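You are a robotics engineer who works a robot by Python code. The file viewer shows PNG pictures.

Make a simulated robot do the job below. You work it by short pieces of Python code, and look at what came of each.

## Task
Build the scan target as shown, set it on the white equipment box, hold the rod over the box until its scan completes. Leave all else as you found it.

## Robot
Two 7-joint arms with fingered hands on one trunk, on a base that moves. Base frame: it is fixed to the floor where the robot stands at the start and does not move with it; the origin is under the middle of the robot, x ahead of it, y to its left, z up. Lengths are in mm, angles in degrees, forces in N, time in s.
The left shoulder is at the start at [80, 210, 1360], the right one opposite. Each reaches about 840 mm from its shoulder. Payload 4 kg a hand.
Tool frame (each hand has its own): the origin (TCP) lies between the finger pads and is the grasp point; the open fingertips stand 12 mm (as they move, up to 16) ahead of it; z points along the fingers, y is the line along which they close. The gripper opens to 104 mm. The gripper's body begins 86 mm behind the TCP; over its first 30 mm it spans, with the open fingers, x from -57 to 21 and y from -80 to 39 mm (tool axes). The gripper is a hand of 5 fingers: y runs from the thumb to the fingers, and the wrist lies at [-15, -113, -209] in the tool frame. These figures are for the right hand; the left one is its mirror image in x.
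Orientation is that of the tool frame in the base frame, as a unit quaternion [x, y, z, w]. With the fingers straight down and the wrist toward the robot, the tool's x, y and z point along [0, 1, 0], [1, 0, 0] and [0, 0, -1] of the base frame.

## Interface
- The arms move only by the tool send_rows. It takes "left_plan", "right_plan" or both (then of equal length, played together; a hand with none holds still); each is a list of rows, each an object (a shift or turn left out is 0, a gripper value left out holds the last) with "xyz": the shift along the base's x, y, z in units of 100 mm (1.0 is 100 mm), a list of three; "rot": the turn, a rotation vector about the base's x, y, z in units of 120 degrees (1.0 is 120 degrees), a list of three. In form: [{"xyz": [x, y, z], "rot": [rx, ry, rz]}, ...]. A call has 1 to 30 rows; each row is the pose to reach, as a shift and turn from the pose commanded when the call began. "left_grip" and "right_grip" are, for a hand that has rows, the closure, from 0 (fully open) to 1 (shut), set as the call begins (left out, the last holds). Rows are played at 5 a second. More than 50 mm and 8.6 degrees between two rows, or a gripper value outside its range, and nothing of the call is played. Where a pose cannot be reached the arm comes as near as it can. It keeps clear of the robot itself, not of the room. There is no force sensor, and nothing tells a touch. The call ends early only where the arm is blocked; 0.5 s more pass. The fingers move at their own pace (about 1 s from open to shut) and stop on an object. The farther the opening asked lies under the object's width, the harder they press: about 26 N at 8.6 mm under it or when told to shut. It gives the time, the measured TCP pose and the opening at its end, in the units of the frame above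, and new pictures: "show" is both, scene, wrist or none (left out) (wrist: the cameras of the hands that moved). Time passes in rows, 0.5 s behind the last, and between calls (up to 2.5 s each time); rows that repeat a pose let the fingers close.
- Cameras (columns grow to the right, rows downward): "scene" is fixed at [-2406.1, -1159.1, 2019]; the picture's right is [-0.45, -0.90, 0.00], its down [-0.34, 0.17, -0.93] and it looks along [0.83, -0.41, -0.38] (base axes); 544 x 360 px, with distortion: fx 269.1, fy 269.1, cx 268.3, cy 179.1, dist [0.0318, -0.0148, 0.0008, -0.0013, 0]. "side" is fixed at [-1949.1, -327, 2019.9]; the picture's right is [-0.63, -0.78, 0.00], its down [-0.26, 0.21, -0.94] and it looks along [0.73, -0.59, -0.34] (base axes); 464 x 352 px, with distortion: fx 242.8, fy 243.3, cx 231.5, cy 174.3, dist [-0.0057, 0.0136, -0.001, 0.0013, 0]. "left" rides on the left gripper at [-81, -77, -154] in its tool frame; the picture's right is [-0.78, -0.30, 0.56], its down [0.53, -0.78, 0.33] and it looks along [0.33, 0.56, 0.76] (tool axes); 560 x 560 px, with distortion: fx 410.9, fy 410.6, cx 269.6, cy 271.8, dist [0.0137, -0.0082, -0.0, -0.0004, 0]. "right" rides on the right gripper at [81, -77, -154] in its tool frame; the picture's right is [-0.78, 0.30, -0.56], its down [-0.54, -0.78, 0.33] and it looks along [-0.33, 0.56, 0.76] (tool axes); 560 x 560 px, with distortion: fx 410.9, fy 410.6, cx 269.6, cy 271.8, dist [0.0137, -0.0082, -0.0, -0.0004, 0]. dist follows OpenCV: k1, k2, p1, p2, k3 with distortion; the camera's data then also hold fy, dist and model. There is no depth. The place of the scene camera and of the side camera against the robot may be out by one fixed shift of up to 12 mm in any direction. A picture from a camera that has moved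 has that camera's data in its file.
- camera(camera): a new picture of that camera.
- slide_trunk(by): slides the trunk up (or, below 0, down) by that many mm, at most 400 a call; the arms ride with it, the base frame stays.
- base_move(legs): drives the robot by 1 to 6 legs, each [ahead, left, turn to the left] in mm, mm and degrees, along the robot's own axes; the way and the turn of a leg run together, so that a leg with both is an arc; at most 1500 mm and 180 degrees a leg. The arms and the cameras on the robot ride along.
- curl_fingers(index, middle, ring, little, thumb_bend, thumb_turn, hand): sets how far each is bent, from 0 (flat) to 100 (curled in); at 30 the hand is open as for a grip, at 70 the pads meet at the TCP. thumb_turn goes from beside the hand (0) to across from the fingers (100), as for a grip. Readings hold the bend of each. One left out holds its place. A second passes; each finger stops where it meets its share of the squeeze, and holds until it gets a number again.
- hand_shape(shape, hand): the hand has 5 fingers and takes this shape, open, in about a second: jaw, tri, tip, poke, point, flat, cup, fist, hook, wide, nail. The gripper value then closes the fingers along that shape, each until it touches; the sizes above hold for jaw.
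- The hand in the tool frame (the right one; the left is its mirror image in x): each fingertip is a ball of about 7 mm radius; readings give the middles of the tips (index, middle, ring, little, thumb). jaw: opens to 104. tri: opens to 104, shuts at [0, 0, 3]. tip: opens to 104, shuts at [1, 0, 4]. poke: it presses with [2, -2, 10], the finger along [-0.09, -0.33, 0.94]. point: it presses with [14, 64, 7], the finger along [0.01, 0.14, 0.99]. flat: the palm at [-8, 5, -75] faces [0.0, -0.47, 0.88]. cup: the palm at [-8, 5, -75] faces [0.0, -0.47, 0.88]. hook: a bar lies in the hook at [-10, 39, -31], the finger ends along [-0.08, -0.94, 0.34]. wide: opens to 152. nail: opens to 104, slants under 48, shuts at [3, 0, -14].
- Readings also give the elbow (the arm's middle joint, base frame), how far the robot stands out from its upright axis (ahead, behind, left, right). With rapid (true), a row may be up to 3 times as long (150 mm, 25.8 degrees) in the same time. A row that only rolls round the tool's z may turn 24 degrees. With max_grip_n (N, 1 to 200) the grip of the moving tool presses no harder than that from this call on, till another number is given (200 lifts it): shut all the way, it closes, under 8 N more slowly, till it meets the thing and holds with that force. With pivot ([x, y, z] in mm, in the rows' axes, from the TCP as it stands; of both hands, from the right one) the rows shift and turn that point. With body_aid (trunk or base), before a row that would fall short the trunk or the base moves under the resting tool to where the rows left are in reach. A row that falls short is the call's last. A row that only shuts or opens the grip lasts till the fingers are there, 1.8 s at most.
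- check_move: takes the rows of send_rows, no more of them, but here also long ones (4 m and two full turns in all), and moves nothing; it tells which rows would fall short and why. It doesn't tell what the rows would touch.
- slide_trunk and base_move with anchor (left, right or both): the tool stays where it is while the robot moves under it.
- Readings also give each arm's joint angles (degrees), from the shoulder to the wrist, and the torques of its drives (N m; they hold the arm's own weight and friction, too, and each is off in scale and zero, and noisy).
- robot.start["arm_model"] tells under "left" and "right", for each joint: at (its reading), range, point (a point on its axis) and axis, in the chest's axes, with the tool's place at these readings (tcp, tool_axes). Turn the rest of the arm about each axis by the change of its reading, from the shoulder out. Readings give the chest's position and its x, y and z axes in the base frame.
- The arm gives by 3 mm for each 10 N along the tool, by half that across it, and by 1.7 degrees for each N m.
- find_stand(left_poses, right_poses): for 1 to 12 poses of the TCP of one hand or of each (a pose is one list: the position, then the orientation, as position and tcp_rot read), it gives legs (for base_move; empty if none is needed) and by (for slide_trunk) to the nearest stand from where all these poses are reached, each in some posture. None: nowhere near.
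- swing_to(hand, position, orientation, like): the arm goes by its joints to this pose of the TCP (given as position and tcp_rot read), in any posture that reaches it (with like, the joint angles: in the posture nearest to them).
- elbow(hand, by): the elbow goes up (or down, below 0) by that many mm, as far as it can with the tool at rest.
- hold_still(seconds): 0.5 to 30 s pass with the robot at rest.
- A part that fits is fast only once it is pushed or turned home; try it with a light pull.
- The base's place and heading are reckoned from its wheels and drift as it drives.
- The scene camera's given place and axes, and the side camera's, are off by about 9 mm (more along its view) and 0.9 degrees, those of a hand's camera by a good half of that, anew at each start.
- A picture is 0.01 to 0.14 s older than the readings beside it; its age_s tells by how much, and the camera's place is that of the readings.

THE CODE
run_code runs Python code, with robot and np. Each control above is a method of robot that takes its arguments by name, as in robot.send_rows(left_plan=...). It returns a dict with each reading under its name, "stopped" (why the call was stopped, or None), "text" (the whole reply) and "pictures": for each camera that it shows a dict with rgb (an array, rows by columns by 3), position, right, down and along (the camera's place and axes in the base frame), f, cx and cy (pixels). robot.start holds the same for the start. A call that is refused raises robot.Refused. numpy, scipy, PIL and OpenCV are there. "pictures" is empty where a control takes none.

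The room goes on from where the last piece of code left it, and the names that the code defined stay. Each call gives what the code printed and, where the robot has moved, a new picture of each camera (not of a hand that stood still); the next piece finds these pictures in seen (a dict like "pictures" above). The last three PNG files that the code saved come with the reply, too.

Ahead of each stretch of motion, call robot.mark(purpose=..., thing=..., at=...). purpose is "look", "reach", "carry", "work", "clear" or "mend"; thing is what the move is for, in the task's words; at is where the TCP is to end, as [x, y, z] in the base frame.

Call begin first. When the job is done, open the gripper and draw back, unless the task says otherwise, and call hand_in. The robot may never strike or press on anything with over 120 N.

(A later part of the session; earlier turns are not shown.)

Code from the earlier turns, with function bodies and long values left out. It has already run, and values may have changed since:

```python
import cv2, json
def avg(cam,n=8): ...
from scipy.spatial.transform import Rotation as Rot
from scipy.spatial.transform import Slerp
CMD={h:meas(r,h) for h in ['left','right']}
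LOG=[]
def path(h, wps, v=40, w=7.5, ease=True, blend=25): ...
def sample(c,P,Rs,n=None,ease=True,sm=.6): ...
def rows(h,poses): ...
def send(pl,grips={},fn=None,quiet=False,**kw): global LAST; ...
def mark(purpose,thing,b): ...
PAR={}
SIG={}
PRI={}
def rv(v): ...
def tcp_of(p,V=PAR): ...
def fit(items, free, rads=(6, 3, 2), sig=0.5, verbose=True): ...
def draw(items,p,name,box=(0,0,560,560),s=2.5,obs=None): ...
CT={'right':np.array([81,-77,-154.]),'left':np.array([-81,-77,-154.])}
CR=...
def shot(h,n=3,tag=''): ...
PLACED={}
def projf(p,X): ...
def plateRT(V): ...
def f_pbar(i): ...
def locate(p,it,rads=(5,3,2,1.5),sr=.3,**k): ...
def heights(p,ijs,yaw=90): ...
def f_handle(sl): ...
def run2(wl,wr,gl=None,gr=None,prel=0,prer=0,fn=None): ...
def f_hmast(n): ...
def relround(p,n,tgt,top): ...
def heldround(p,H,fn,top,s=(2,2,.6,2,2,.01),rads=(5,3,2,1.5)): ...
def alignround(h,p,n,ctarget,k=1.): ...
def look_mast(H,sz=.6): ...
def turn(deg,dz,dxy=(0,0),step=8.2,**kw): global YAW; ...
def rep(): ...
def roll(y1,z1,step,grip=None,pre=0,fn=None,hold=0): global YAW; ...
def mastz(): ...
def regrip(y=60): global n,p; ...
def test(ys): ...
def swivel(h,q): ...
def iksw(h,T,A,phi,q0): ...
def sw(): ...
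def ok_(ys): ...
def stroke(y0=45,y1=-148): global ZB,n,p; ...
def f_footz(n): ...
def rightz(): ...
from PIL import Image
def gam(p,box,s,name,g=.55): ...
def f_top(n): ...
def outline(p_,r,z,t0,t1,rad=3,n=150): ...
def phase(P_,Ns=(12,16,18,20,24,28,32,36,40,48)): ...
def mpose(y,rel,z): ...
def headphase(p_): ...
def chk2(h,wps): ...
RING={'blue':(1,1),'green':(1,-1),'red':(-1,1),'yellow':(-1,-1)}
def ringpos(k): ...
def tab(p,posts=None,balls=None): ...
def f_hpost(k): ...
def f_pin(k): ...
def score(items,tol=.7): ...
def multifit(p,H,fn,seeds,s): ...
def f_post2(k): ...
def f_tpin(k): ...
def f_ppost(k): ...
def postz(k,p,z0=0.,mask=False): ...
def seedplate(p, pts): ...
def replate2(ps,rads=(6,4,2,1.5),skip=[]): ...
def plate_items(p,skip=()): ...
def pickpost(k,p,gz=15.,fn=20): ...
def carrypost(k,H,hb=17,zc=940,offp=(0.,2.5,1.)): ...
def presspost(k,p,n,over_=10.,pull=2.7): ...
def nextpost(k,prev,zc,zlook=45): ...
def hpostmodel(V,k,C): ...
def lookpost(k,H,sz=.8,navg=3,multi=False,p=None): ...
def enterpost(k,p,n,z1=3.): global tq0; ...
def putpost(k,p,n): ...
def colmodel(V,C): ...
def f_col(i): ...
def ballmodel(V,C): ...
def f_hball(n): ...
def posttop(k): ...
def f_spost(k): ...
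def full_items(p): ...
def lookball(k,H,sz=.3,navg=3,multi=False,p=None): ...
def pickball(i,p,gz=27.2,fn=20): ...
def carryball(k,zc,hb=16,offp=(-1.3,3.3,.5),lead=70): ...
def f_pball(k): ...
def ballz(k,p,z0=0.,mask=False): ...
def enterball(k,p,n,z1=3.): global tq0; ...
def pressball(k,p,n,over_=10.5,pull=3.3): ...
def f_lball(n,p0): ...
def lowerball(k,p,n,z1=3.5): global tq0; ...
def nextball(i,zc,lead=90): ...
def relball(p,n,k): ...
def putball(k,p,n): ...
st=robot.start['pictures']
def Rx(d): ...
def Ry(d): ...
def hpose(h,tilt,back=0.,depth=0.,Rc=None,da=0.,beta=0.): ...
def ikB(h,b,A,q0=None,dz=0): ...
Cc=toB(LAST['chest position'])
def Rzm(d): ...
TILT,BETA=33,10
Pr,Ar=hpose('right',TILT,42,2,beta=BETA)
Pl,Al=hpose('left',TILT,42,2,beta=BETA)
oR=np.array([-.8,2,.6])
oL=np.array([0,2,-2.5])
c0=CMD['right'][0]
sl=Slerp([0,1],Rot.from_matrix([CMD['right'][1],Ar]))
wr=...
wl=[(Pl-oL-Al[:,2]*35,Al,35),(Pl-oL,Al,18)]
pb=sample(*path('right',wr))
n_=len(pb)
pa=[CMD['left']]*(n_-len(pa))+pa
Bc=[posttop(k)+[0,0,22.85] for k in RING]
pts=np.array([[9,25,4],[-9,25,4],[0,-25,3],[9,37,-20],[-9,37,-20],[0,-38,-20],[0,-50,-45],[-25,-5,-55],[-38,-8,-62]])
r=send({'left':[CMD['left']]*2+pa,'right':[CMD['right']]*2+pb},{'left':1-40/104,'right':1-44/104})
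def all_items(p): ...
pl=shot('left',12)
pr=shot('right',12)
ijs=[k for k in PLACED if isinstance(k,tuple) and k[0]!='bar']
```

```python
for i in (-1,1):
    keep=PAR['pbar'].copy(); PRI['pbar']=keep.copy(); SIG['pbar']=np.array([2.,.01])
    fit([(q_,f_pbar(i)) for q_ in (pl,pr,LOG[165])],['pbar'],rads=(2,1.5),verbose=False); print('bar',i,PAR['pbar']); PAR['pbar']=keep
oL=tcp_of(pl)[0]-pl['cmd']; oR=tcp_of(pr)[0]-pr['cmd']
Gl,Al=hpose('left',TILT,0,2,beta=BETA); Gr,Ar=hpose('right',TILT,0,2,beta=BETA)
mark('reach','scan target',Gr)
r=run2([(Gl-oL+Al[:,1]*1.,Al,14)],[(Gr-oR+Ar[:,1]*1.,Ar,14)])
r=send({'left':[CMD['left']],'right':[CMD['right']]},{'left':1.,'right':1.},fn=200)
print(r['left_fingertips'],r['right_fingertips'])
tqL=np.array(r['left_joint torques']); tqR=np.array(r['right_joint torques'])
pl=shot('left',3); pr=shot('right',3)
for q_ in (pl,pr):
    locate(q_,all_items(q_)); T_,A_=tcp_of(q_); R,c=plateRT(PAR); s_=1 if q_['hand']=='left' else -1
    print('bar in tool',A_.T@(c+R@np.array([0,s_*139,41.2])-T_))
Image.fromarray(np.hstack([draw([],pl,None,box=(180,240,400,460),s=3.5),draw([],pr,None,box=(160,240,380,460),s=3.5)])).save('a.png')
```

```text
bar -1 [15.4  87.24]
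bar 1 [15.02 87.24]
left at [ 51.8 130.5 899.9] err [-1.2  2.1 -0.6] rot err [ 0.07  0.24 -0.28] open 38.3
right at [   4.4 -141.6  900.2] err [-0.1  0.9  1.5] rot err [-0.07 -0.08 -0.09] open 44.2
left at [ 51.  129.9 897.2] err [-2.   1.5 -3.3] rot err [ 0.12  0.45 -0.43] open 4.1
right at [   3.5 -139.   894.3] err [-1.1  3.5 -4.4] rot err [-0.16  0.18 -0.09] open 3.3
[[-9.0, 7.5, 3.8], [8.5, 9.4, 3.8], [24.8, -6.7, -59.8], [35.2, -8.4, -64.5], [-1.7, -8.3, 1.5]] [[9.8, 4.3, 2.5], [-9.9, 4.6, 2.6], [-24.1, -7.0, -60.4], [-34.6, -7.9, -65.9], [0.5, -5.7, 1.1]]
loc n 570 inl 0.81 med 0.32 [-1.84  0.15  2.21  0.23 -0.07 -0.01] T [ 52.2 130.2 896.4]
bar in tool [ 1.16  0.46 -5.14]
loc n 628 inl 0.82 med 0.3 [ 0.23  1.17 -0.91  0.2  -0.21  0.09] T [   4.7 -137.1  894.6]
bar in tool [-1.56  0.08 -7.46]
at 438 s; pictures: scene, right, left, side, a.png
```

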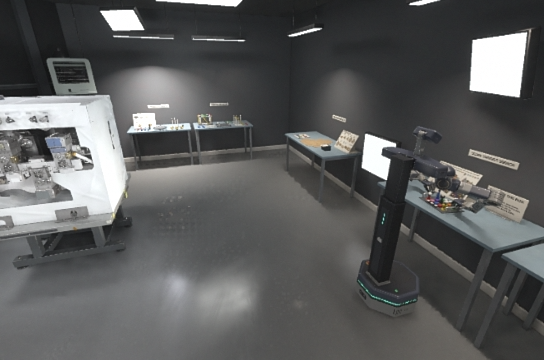

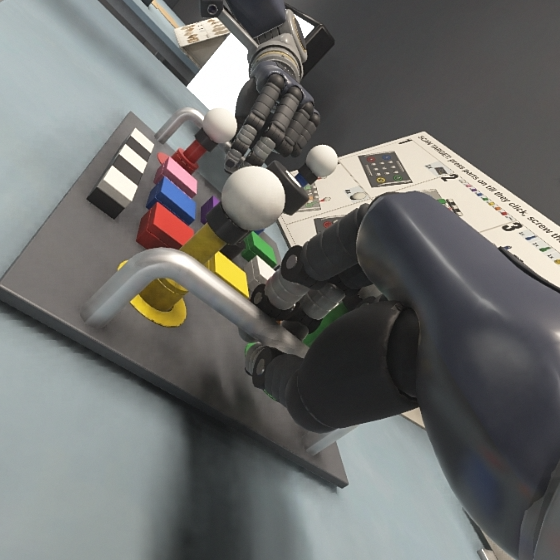

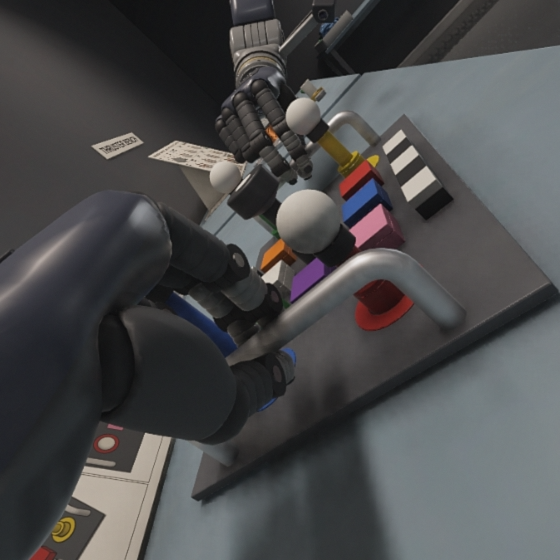

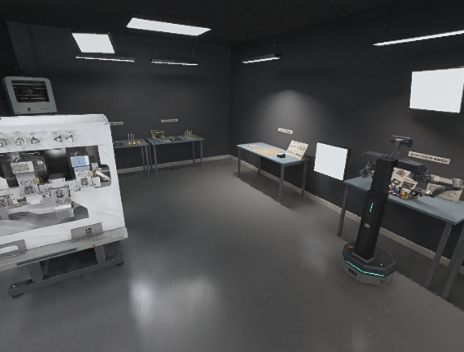

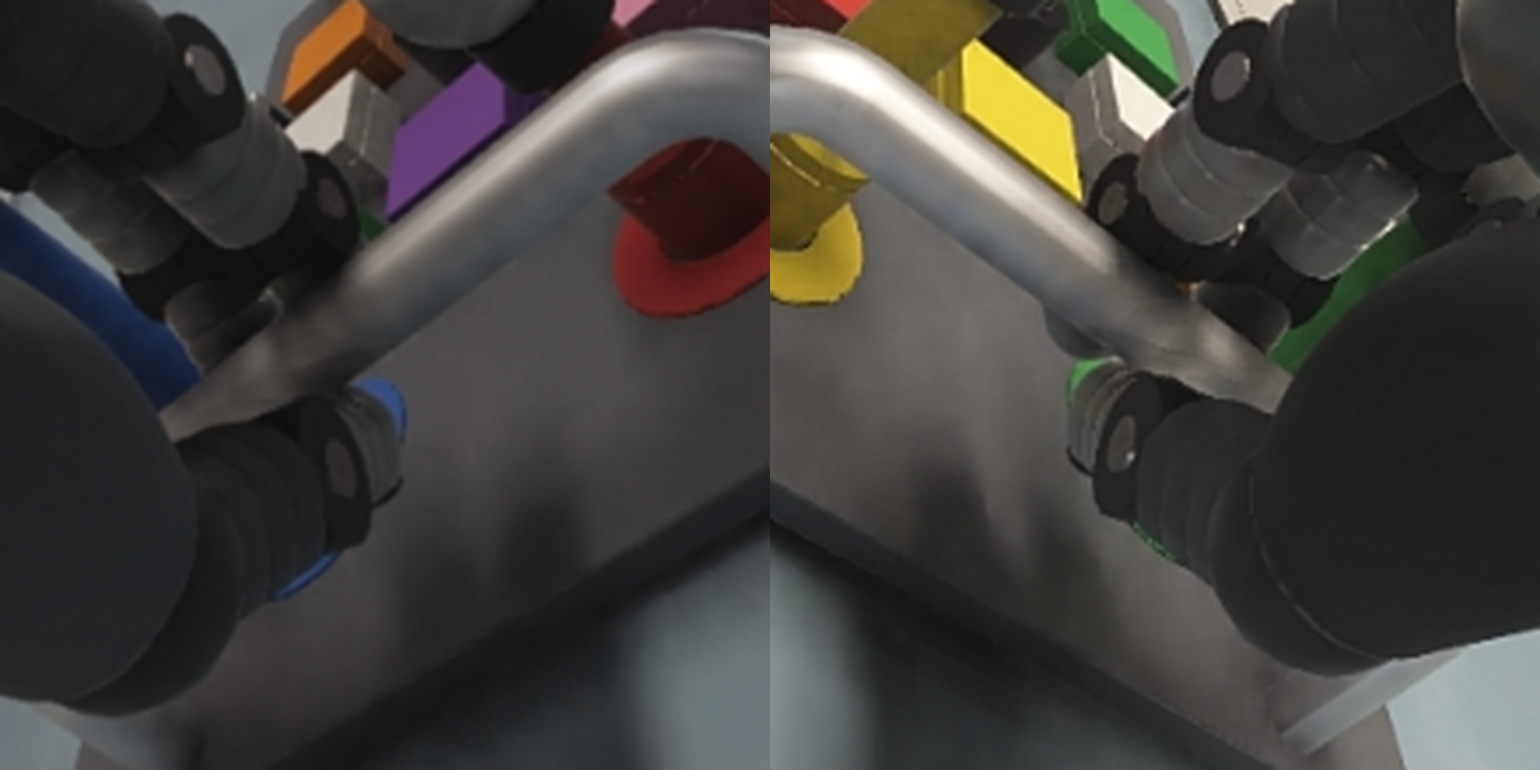

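```python
for ids in ([130,131],[147,148,149],[121,124]):
    ps=[LOG[i] for i in ids]
    for q_ in ps: locate(q_,plate_items(q_,[('bar',-1)]),rads=(4,2,1.5))
    keep=PAR['pbar'].copy(); PRI['pbar']=keep.copy(); SIG['pbar']=np.array([2.,.5])
    fit([(q_,f_pbar(-1)) for q_ in ps],['pbar'],rads=(2,1.5),verbose=False); print(ids,[q_['hand'] for q_ in ps],'near bar',PAR['pbar']); PAR['pbar']=keep
PR,PC=plateRT(PAR); PR=PR.copy(); PC=PC.copy()
REL={h:(PR.T@(CMD[h][0]-PC),PR.T@CMD[h][1]) for h in ('left','right')}
def plateposes(wps,v=35,w=6):
    CMD['plate']=(PC,PR); ps=sample(*path('plate',wps,v,w)); del CMD['plate']
    return ps,{h:[(c+R@REL[h][0],R@REL[h][1]) for c,R in ps] for h in REL}
def moveplate(wps,v=35,w=6,check=False,**kw):
    global PC,PR
    ps,pl_=plateposes(wps,v,w)
    if check:
        print(len(ps),robot.check_move(left_plan=rows('left',pl_['left']),right_plan=rows('right',pl_['right']))['text'].split('\nleft fingertips')[0]); return
    r=send(pl_,**kw); PC,PR=ps[-1]; return r
wp=[(PC+[0,0,25],None,12),(PC+[-10,-8,70],None,25),((Cc[0]+420,Cc[1],1010),Rzm(-.4),32)]
moveplate(wp,check=True)
```

```text
loc n 249 inl 0.9 med 0.2 [ 1.07 -0.08  0.06  0.06  0.07  0.08] T [-33.5 -93.9 891.3]
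loc n 210 inl 0.9 med 0.19 [0.3  1.33 0.27 0.11 0.13 0.23] T [-33.3 -90.2 878.5]
[130, 131] ['right', 'right'] near bar [16.24 87.36]
loc n 142 inl 0.89 med 0.2 [ 1.46 -0.82 -0.56  0.05  0.03  0.05] T [  3.9 102.5 924.1]
Traceback (most recent call last):
  File "code46", line 24, in locate
    def locate(p,it,rads=(5,3,2,1.5),sr=.3,**k): _loc(p,it,rads=rads,sr=sr)
                                                 ~~~~^^^^^^^^^^^^^^^^^^^^^^
  File "code32", line 4, in locate
    obs=fit(it,[n],rads=rads,verbose=False,sig=.3)
  File "code13", line 91, in fit
    x=x0.copy(); r0=res(x); J=np.array([(res(x+np.eye(len(x))[k]*sg[k]*1e-3)-r0)/(sg[k]*1e-3) for k in range(len(x))]).T
                    ~~~^^^
  File "code13", line 90, in res
    return np.concatenate(out)
           ~~~~~~~~~~~~~~^^^^^
ValueError: need at least one array to concatenate
at 438 s; pictures: none, as the robot has not moved
```

```python
def barfit(ps,i,free=(.5,)):
    keep=PAR['pbar'].copy(); PRI['pbar']=keep.copy(); SIG['pbar']=np.array([2.,free[0]])
    fit([(q_,f_pbar(i)) for q_ in ps],['pbar'],rads=(2,1.5),verbose=False,sig=.3); v=PAR['pbar'].copy(); PAR['pbar']=keep; return v.round(2)
print([(q_['id'],q_['hand']) for q_ in LOG[-8:]])
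for q_ in LOG[-6:]:
    locate(q_,all_items(q_),rads=(2,1.5))
    print(q_['id'],q_['hand'],barfit([q_],-1,(.01,)),barfit([q_],-1,(1.,)))
print('pair',barfit(LOG[-4:-2],-1,(1.,)),barfit(LOG[-2:],-1,(1.,)),'far',barfit(LOG[-4:-2],1,(1.,)))
q1,q2=LOG[-4],LOG[-3]
a=np.array(gam(q1,(385,145,495,265),7,'t.png',g=.55)); b=np.array(gam(q2,(45,145,155,265),7,'t.png',g=.55))
Image.fromarray(np.hstack([a,b])).save('a.png')
a=draw([(q1,f_pbar(-1))],q1,None,box=(385,145,495,265),s=7); b=draw([(q2,f_pbar(-1))],q2,None,box=(45,145,155,265),s=7); Image.fromarray(np.hstack([a,b])).save('b.png')
```

```text
[(165, 'right'), (166, 'left'), (167, 'left'), (168, 'right'), (169, 'left'), (170, 'right'), (171, 'left'), (172, 'right')]
loc n 689 inl 0.88 med 0.26 [-0.36 -1.48  0.27  0.13  0.07  0.03] T [ 49.7 155.1 936.1]
167 left [15.33 87.24] [15.29 87.14]
loc n 752 inl 0.87 med 0.21 [ 0.38  1.53  1.4  -0.12 -0.13  0.08] T [  -5.3 -159.9  934.7]
168 right [15.38 87.24] [15.34 87.12]
loc n 678 inl 0.89 med 0.25 [-0.36 -1.45  0.28  0.13  0.06  0.03] T [ 49.7 155.1 936.1]
169 left [15.31 87.24] [15.28 87.14]
loc n 753 inl 0.85 med 0.21 [ 0.39  1.55  1.37 -0.11 -0.13  0.08] T [  -5.3 -159.9  934.7]
170 right [15.39 87.24] [15.35 87.12]
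loc n 464 inl 0.75 med 0.43 [-0.43  1.27  1.52  0.07  0.16 -0.38] T [ 53.6 131.3 895.7]
171 left [14.76 87.24] [14.67 86.69]
loc n 628 inl 0.82 med 0.29 [ 0.24  1.17 -0.91  0.2  -0.21  0.09] T [   4.7 -137.1  894.6]
172 right [15.33 87.24] [15.31 87.18]
pair [15.32 87.13] [15.2  87.09] far [15.14 87.23]
at 438 s; pictures: t.png, a.png, b.png
```

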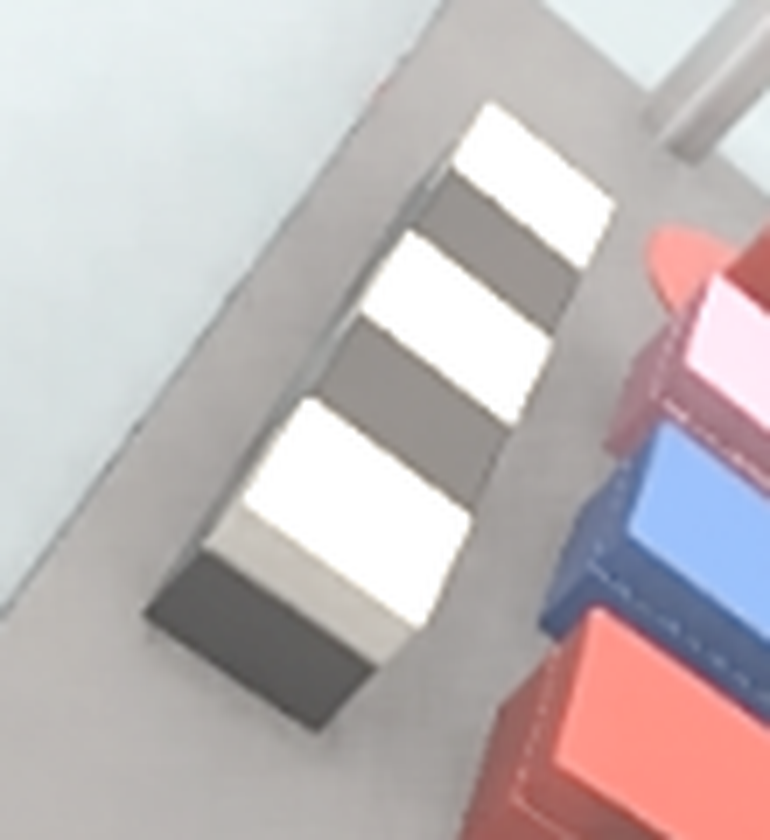

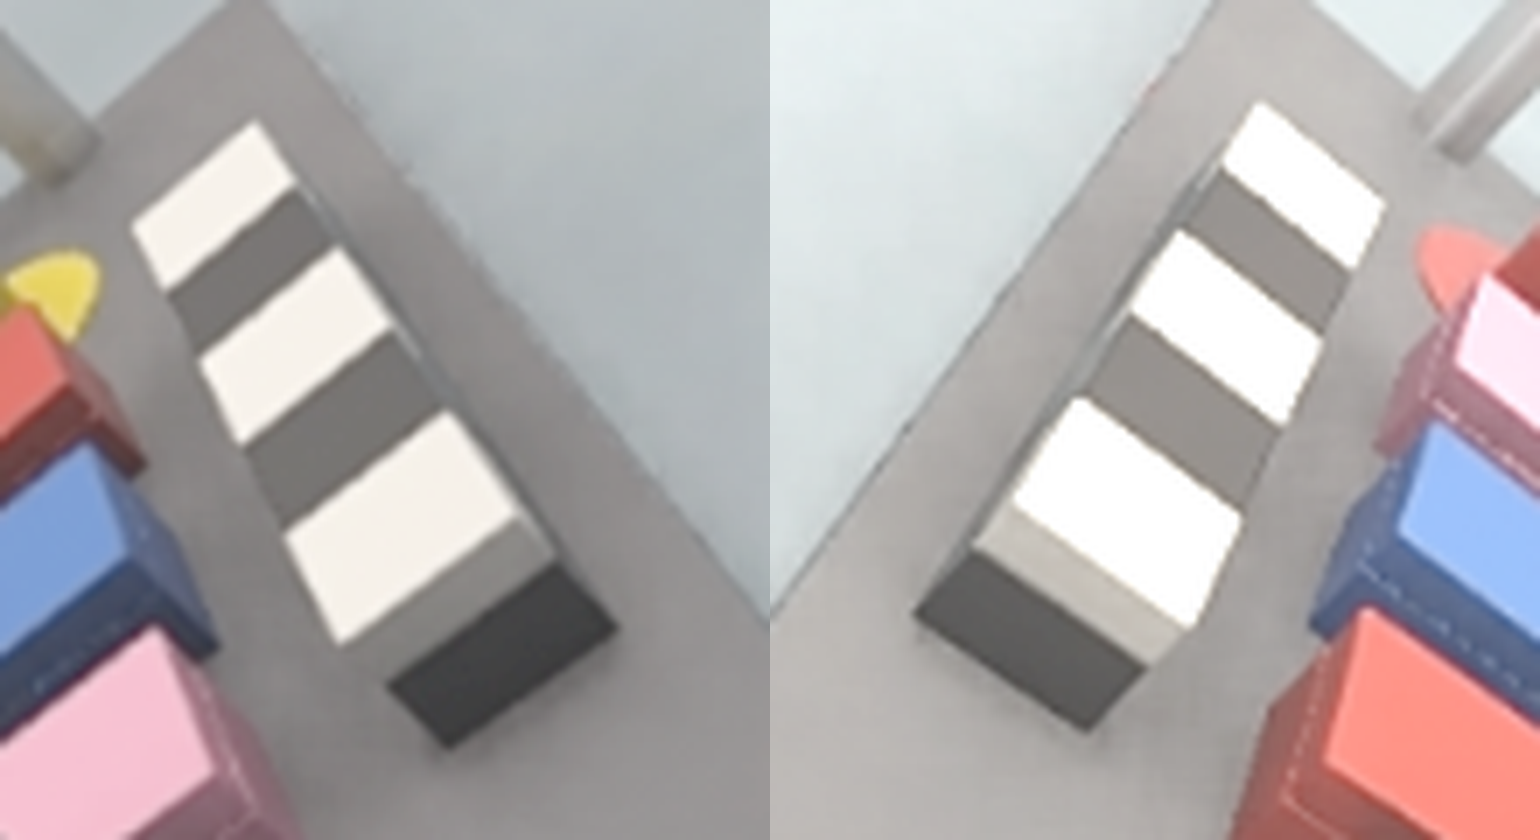

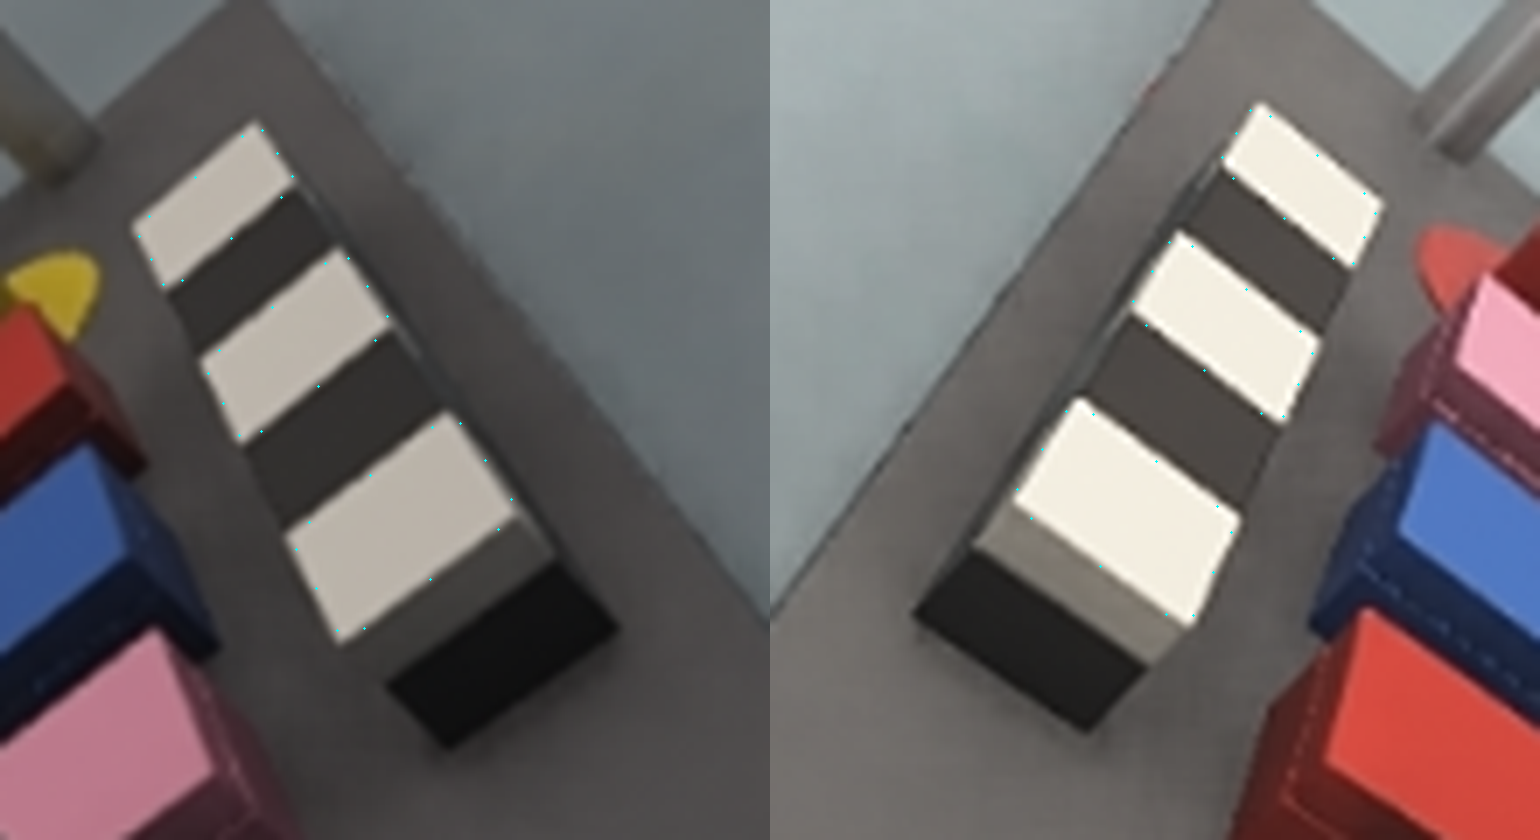

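```python
PR,PC=plateRT(PAR); PR=PR.copy(); PC=PC.copy()
REL={h:(PR.T@(CMD[h][0]-PC),PR.T@CMD[h][1]) for h in ('left','right')}
def plateposes(wps,v=35,w=6):
    CMD['plate']=(PC,PR); ps=sample(*path('plate',wps,v,w)); del CMD['plate']
    return ps,{h:[(c+R@REL[h][0],R@REL[h][1]) for c,R in ps] for h in REL}
def moveplate(wps,v=35,w=6,check=False,**kw):
    global PC,PR
    ps,pl_=plateposes(wps,v,w)
    if check:
        t=robot.check_move(left_plan=rows('left',pl_['left']),right_plan=rows('right',pl_['right']))['text'].split('\nleft fingertips')[0]; print(len(ps),t); return t.startswith('every row')
    r=send(pl_,**kw); PC,PR=ps[-1]; return r
wp=[(PC+[0,0,25],None,12),(PC+[-10,-8,70],None,25),((Cc[0]+420,Cc[1],1010),Rzm(-.4),32)]
if moveplate(wp,check=True):
    mark('carry','scan target',np.array([Cc[0]+420,Cc[1]-139,1050]))
    r=moveplate(wp)
    print(r['left_fingertips'],r['right_fingertips']); print(r['left_joint angles'],r['right_joint angles'],r['stands out'],r['left_elbow'],r['right_elbow'])
```

```text
9 every row is in reach
left at [ -49.2   56.4 1047. ] err [-2.3 -1.6 -3.6] rot err [0.66 0.4  0.04] open 2.6
right at [ -49.4 -212.9 1047.2] err [-0.4  4.4 -1.7] rot err [ 0.13 -0.04  0.05] open 0.2
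[[-6.9, 5.2, 2.5], [10.6, 3.0, 2.6], [24.8, -4.3, -66.5], [37.4, -4.8, -70.1], [1.2, -3.3, 0.4]] [[8.2, 3.3, 4.2], [-9.2, 0.5, 2.9], [-25.0, -3.8, -65.4], [-36.8, -5.8, -71.0], [0.5, -5.4, 0.7]]
[65.4, 40.6, -59.4, 99.9, 104.5, -86.6, -68.2] [69.2, 95.5, -113.6, 100.2, -3.3, 47.9, 65.5] [469.0, 270.0, 453.0, 565.0] [-813.0, -3213.0, 1015.8] [-1686.6, -3084.5, 1285.0]
at 441 s; pictures: scene, right, left, side
```

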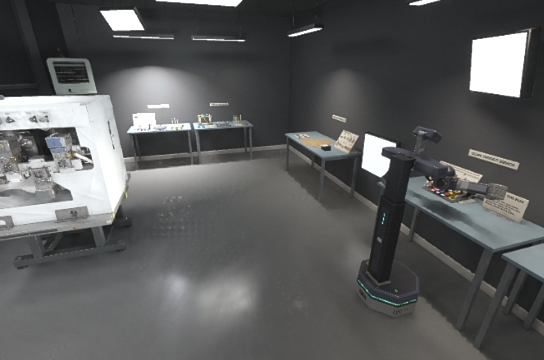

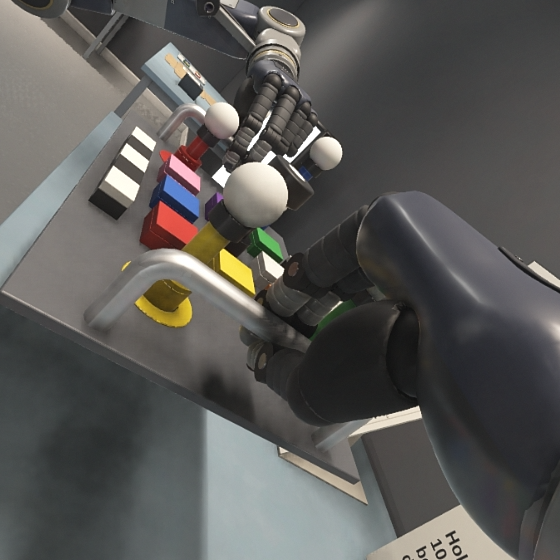

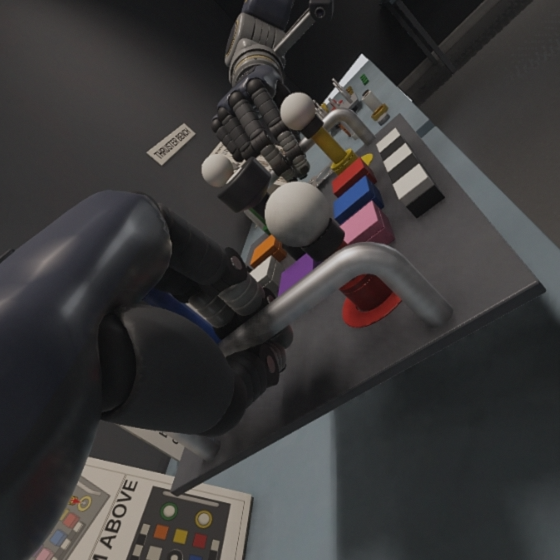

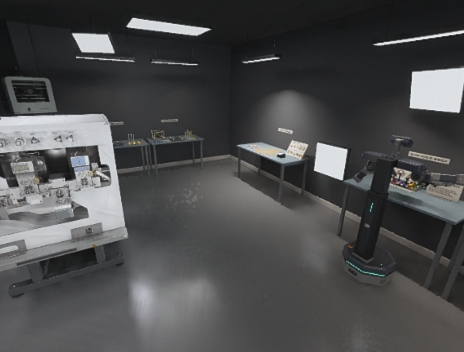

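```python
S=avg('scene',16); D=avg('side',16)
def tone(p,box,s,name,lo=0,hi=255,g=1.):
    x=np.clip((p['rgb'].astype(float)-lo)/(hi-lo),0,1)**g*255
    im=Image.fromarray(x.astype(np.uint8)).crop(box).resize((int((box[2]-box[0])*s),int((box[3]-box[1])*s)),Image.BICUBIC)
    if name: im.save(name)
    return np.array(im)
tone(S,(0,40,150,280),5.5,'a.png',g=1.6); tone(D,(0,65,150,310),5.5,'b.png',g=1.6)
Image.fromarray(np.vstack([st['scene']['rgb'][:,:464],st['side']['rgb']]).astype(np.uint8)).resize((928,1424),Image.LANCZOS).save('c.png')
```

```text
at 441 s; pictures: a.png, b.png, c.png
```

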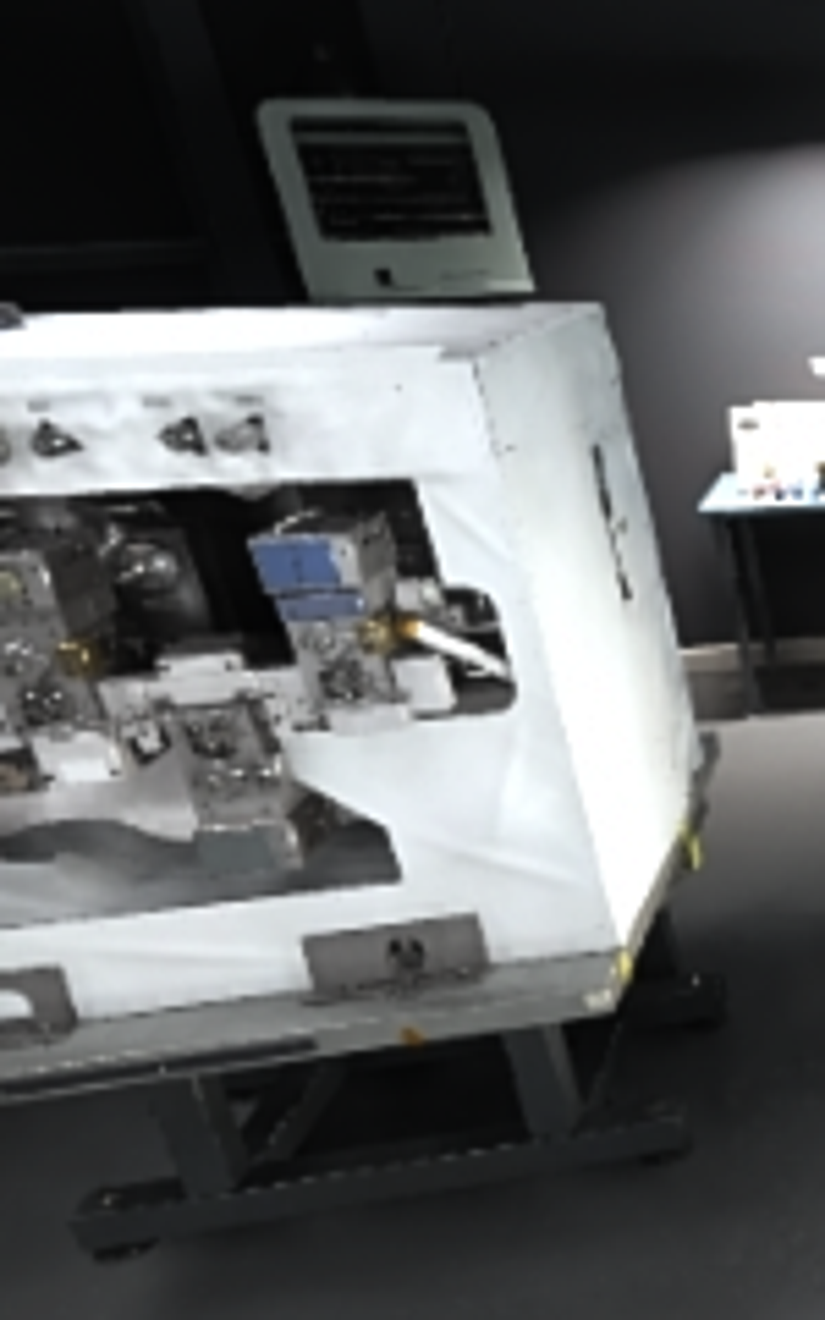

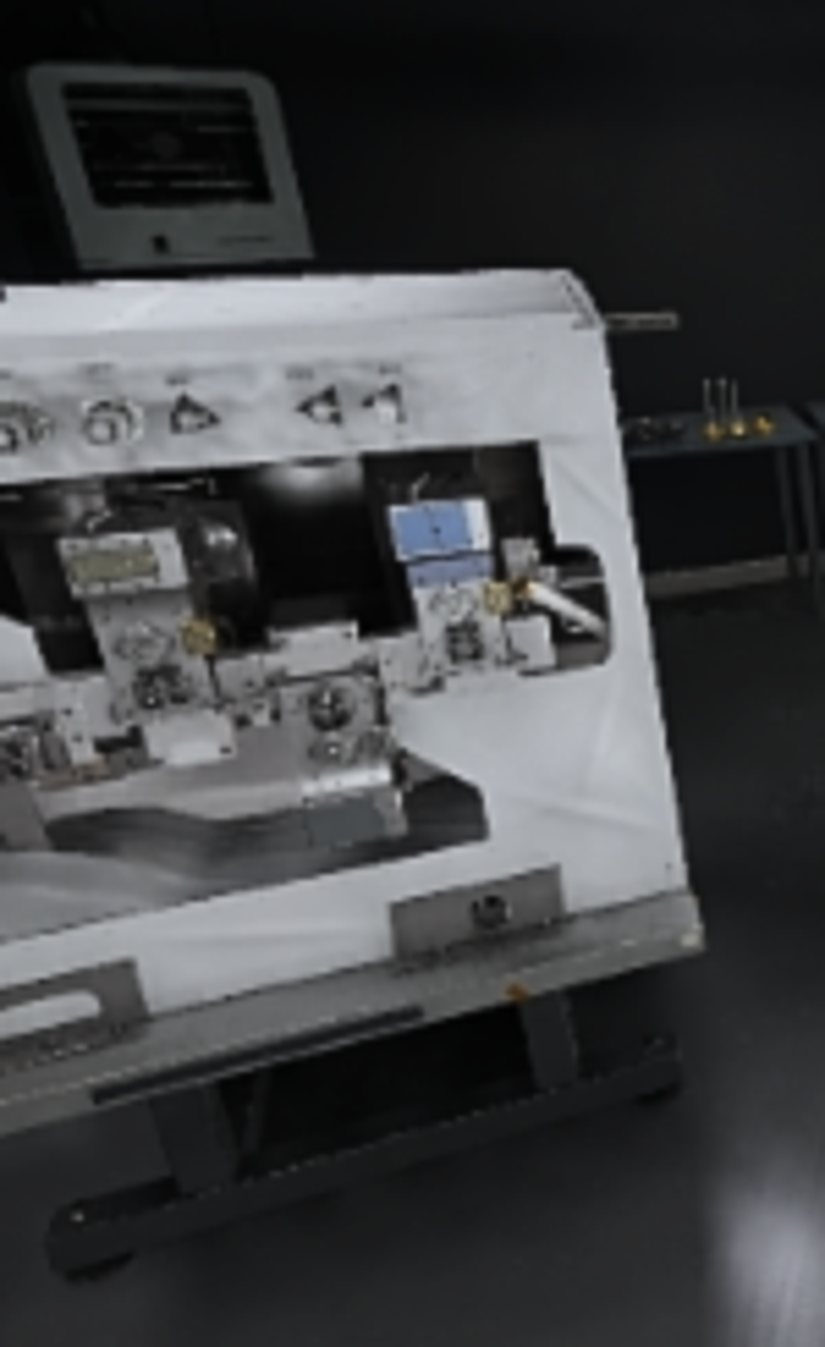

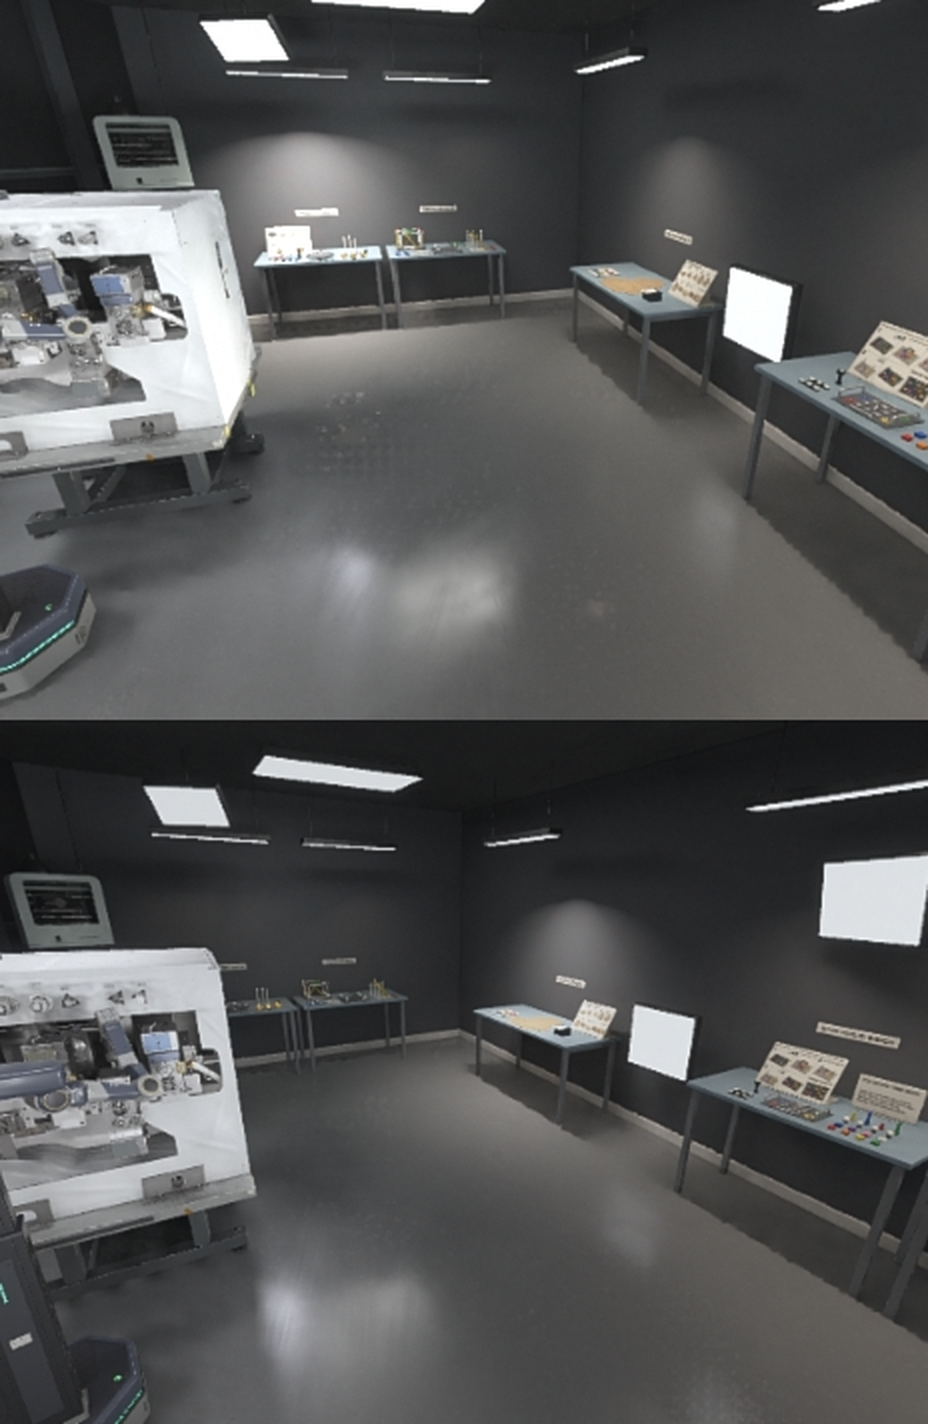

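```python
def wshot(h,n=4):
    ps=[robot.camera(camera=h)['pictures'][h] for i in range(n)]
    p=dict(ps[-1]); p['rgb']=np.mean([q['rgb'].astype(float) for q in ps],0).round().astype(np.uint8); p['hand']=h
    # apply the mount calibration, world frame
    Rc=Rot.from_matrix(np.array([p['right'],p['down'],p['along']]).T).as_matrix(); A=Rc@CR[h].T; T=np.array(p['position'])-A@CT[h]; m=PAR['m_'+h]
    Rm=A@rv(m[3:])@CR[h]; p.update(position=T+A@(CT[h]+m[:3]),right=Rm[:,0],down=Rm[:,1],along=Rm[:,2],T=T,A=A); WLOG.append(p); return p
WLOG=[]
def level(p,name=None,az=None,el=None,f=620,W=1300,H=1000,g=.6):
    a=p['along']; az=np.degrees(np.arctan2(a[1],a[0])) if az is None else az; el=np.degrees(np.arcsin(a[2]))+8 if el is None else el
    az_,el_=np.radians([az,el]); al=np.array([np.cos(el_)*np.cos(az_),np.cos(el_)*np.sin(az_),np.sin(el_)]); rt=np.array([np.sin(az_),-np.cos(az_),0]); dn=np.cross(al,rt)
    u,v=np.meshgrid(np.arange(W)-W/2,np.arange(H)-H/2); d=al+rt*(u/f)[...,None]+dn*(v/f)[...,None]
    d=d.reshape(-1,3); uv=projf(p,p['position']+d*1000); bad=(d@a)/np.linalg.norm(d,axis=1)<.62; uv[bad]=-50
    uv=uv.reshape(H,W,2).astype(np.float32); im=cv2.remap(p['rgb'],uv[...,0],uv[...,1],cv2.INTER_CUBIC)
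    im=np.clip(255*(im/255.)**g,0,255).astype(np.uint8)
    if name: Image.fromarray(im).save(name)
    q=dict(position=p['position'],right=rt,down=dn,along=al,f=f,fy=f,cx=W/2,cy=H/2,dist=[0,0,0,0,0],rgb=im); return q
robot.mark(purpose='carry',thing='scan target',at=[-1400.,-2400.,1050.])
r=robot.base_move(legs=[[-650,-330,-62]]); LAST=r; print(r['robot x, y, heading'],r['stopped'],r['left_fingertips'],r['right_fingertips'])
wl_=wshot('left'); wr_=wshot('right')
q1=level(wl_,'a.png'); print(wl_['position'],wl_['along'])
```

```text
[-990.6, -2333.8, -161.9] None [[-7.4, 5.0, 2.9], [10.6, 3.0, 2.6], [24.8, -4.3, -66.5], [37.4, -4.8, -70.1], [1.2, -3.3, 0.4]] [[9.9, 2.4, 4.0], [-10.7, 0.1, 3.2], [-25.0, -3.8, -65.4], [-36.8, -5.8, -71.0], [0.0, -6.5, 1.6]]
[-1208.38 -2696.44  1120.23] [-0.69  0.67 -0.28]
at 445 s; pictures: scene, right, left, side, a.png
```

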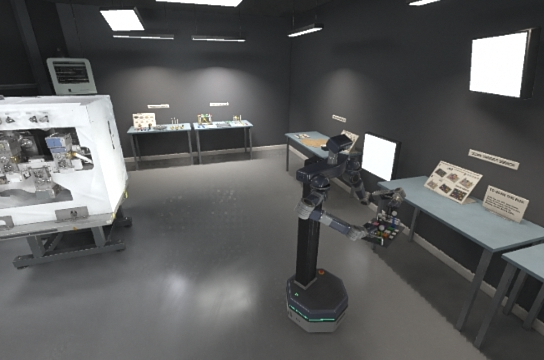

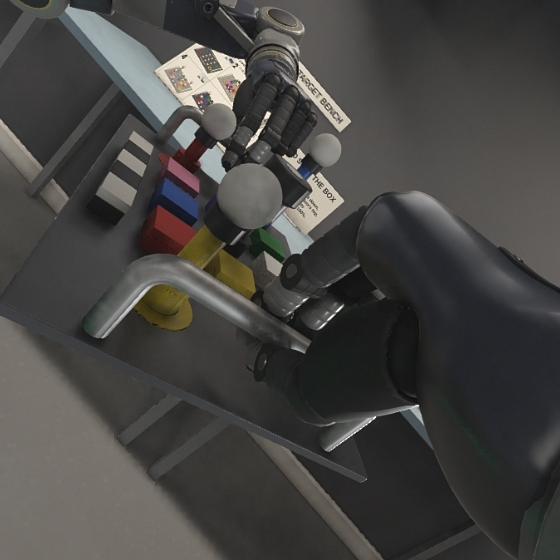

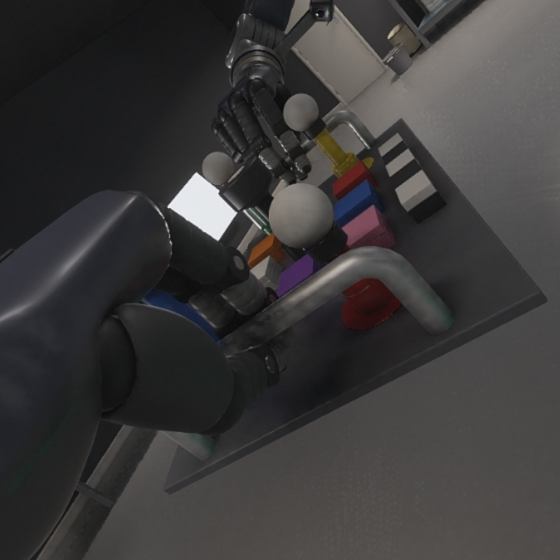

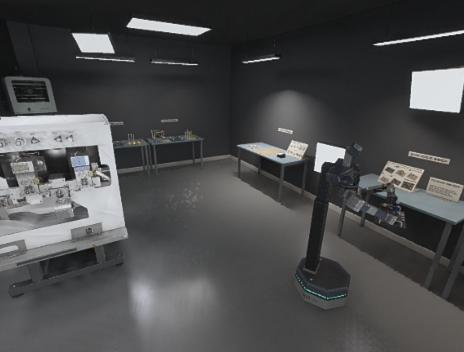

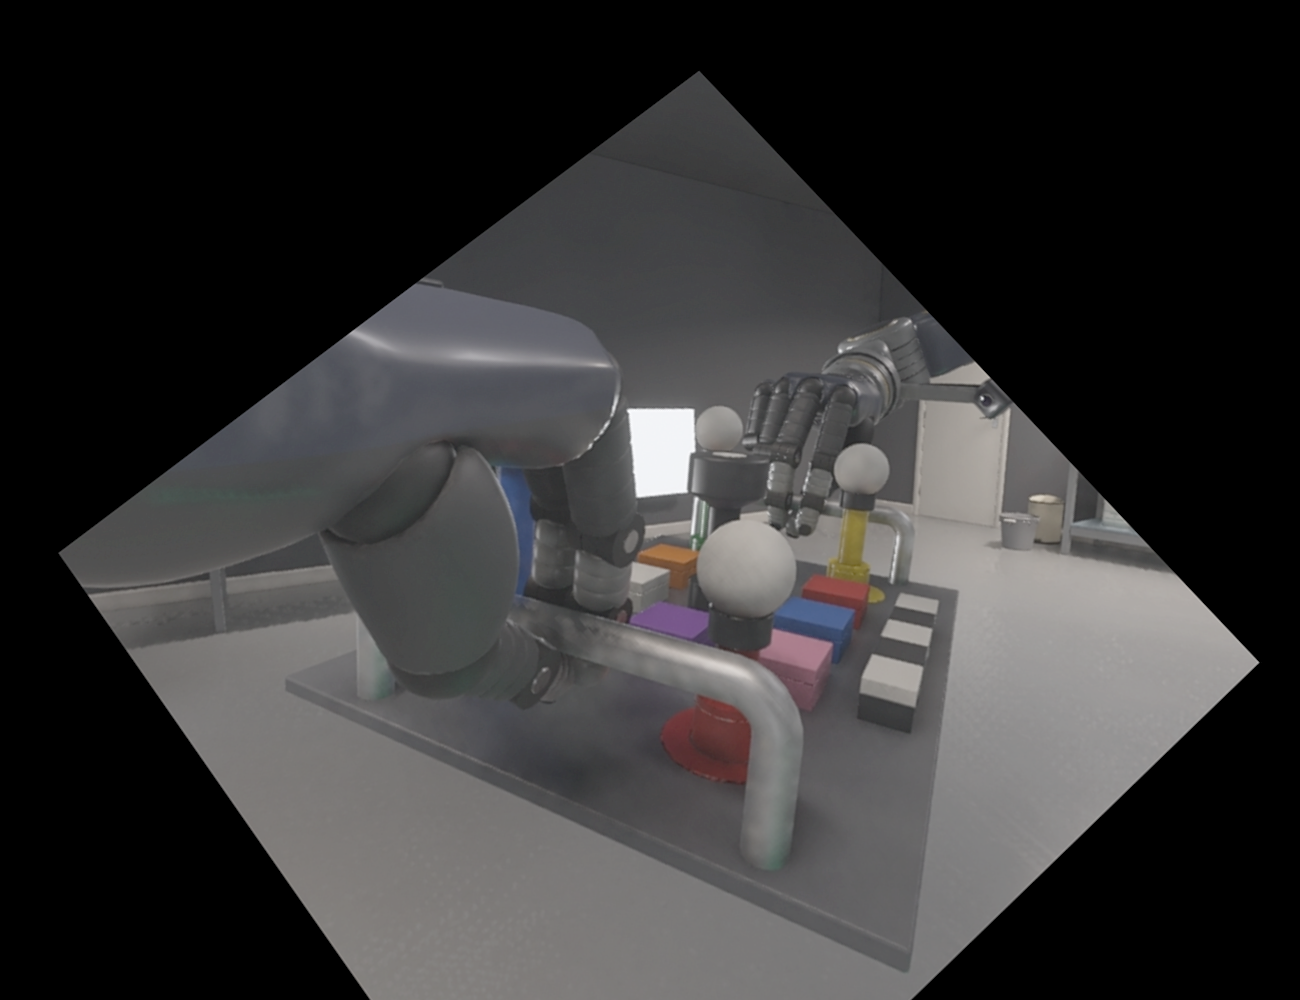

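```python
def leg_to(x,y,hd,pose=None):
    x0,y0,h0=pose or LAST['robot x, y, heading']; dh=(hd-h0+180)%360-180; th=np.radians(dh); d=np.array([x-x0,y-y0]); hm=np.radians(h0+dh/2)
    k=1. if abs(th)<1e-3 else (th/2)/np.sin(th/2)
    return [float(k*(d[0]*np.cos(hm)+d[1]*np.sin(hm))),float(k*(-d[0]*np.sin(hm)+d[1]*np.cos(hm))),float(dh)]
print(leg_to(-990.6,-2333.8,-161.9,(-1169.8,-3006.8,-100.6)))
robot.mark(purpose='carry',thing='scan target',at=[-1400.,-1500.,1050.])
r=robot.base_move(legs=[leg_to(-1000,-1650,-197)]); LAST=r; print(r['robot x, y, heading'],r['stopped'],r['left_fingertips'],r['right_fingertips'])
wl_=wshot('left'); wr_=wshot('right')
q1=level(wl_,'a.png'); print(wl_['position'],wl_['along']); level(wr_,'b.png');
```

```text
[-654.9356027579076, -324.2553223454288, -61.30000000000001]
[-1011.9, -1651.2, 163.1] None [[-6.1, 3.9, 3.2], [11.3, 1.7, 1.8], [24.8, -4.3, -66.5], [37.4, -4.8, -70.1], [0.3, -1.6, 0.4]] [[7.1, 1.0, 3.8], [-8.9, -3.1, 2.3], [-25.0, -3.8, -65.4], [-36.8, -5.8, -71.0], [-0.5, -6.6, 1.9]]
[-1392.57 -1830.02  1118.83] [-0.18  0.94 -0.28]
at 449 s; pictures: scene, right, left, side, a.png, b.png
```

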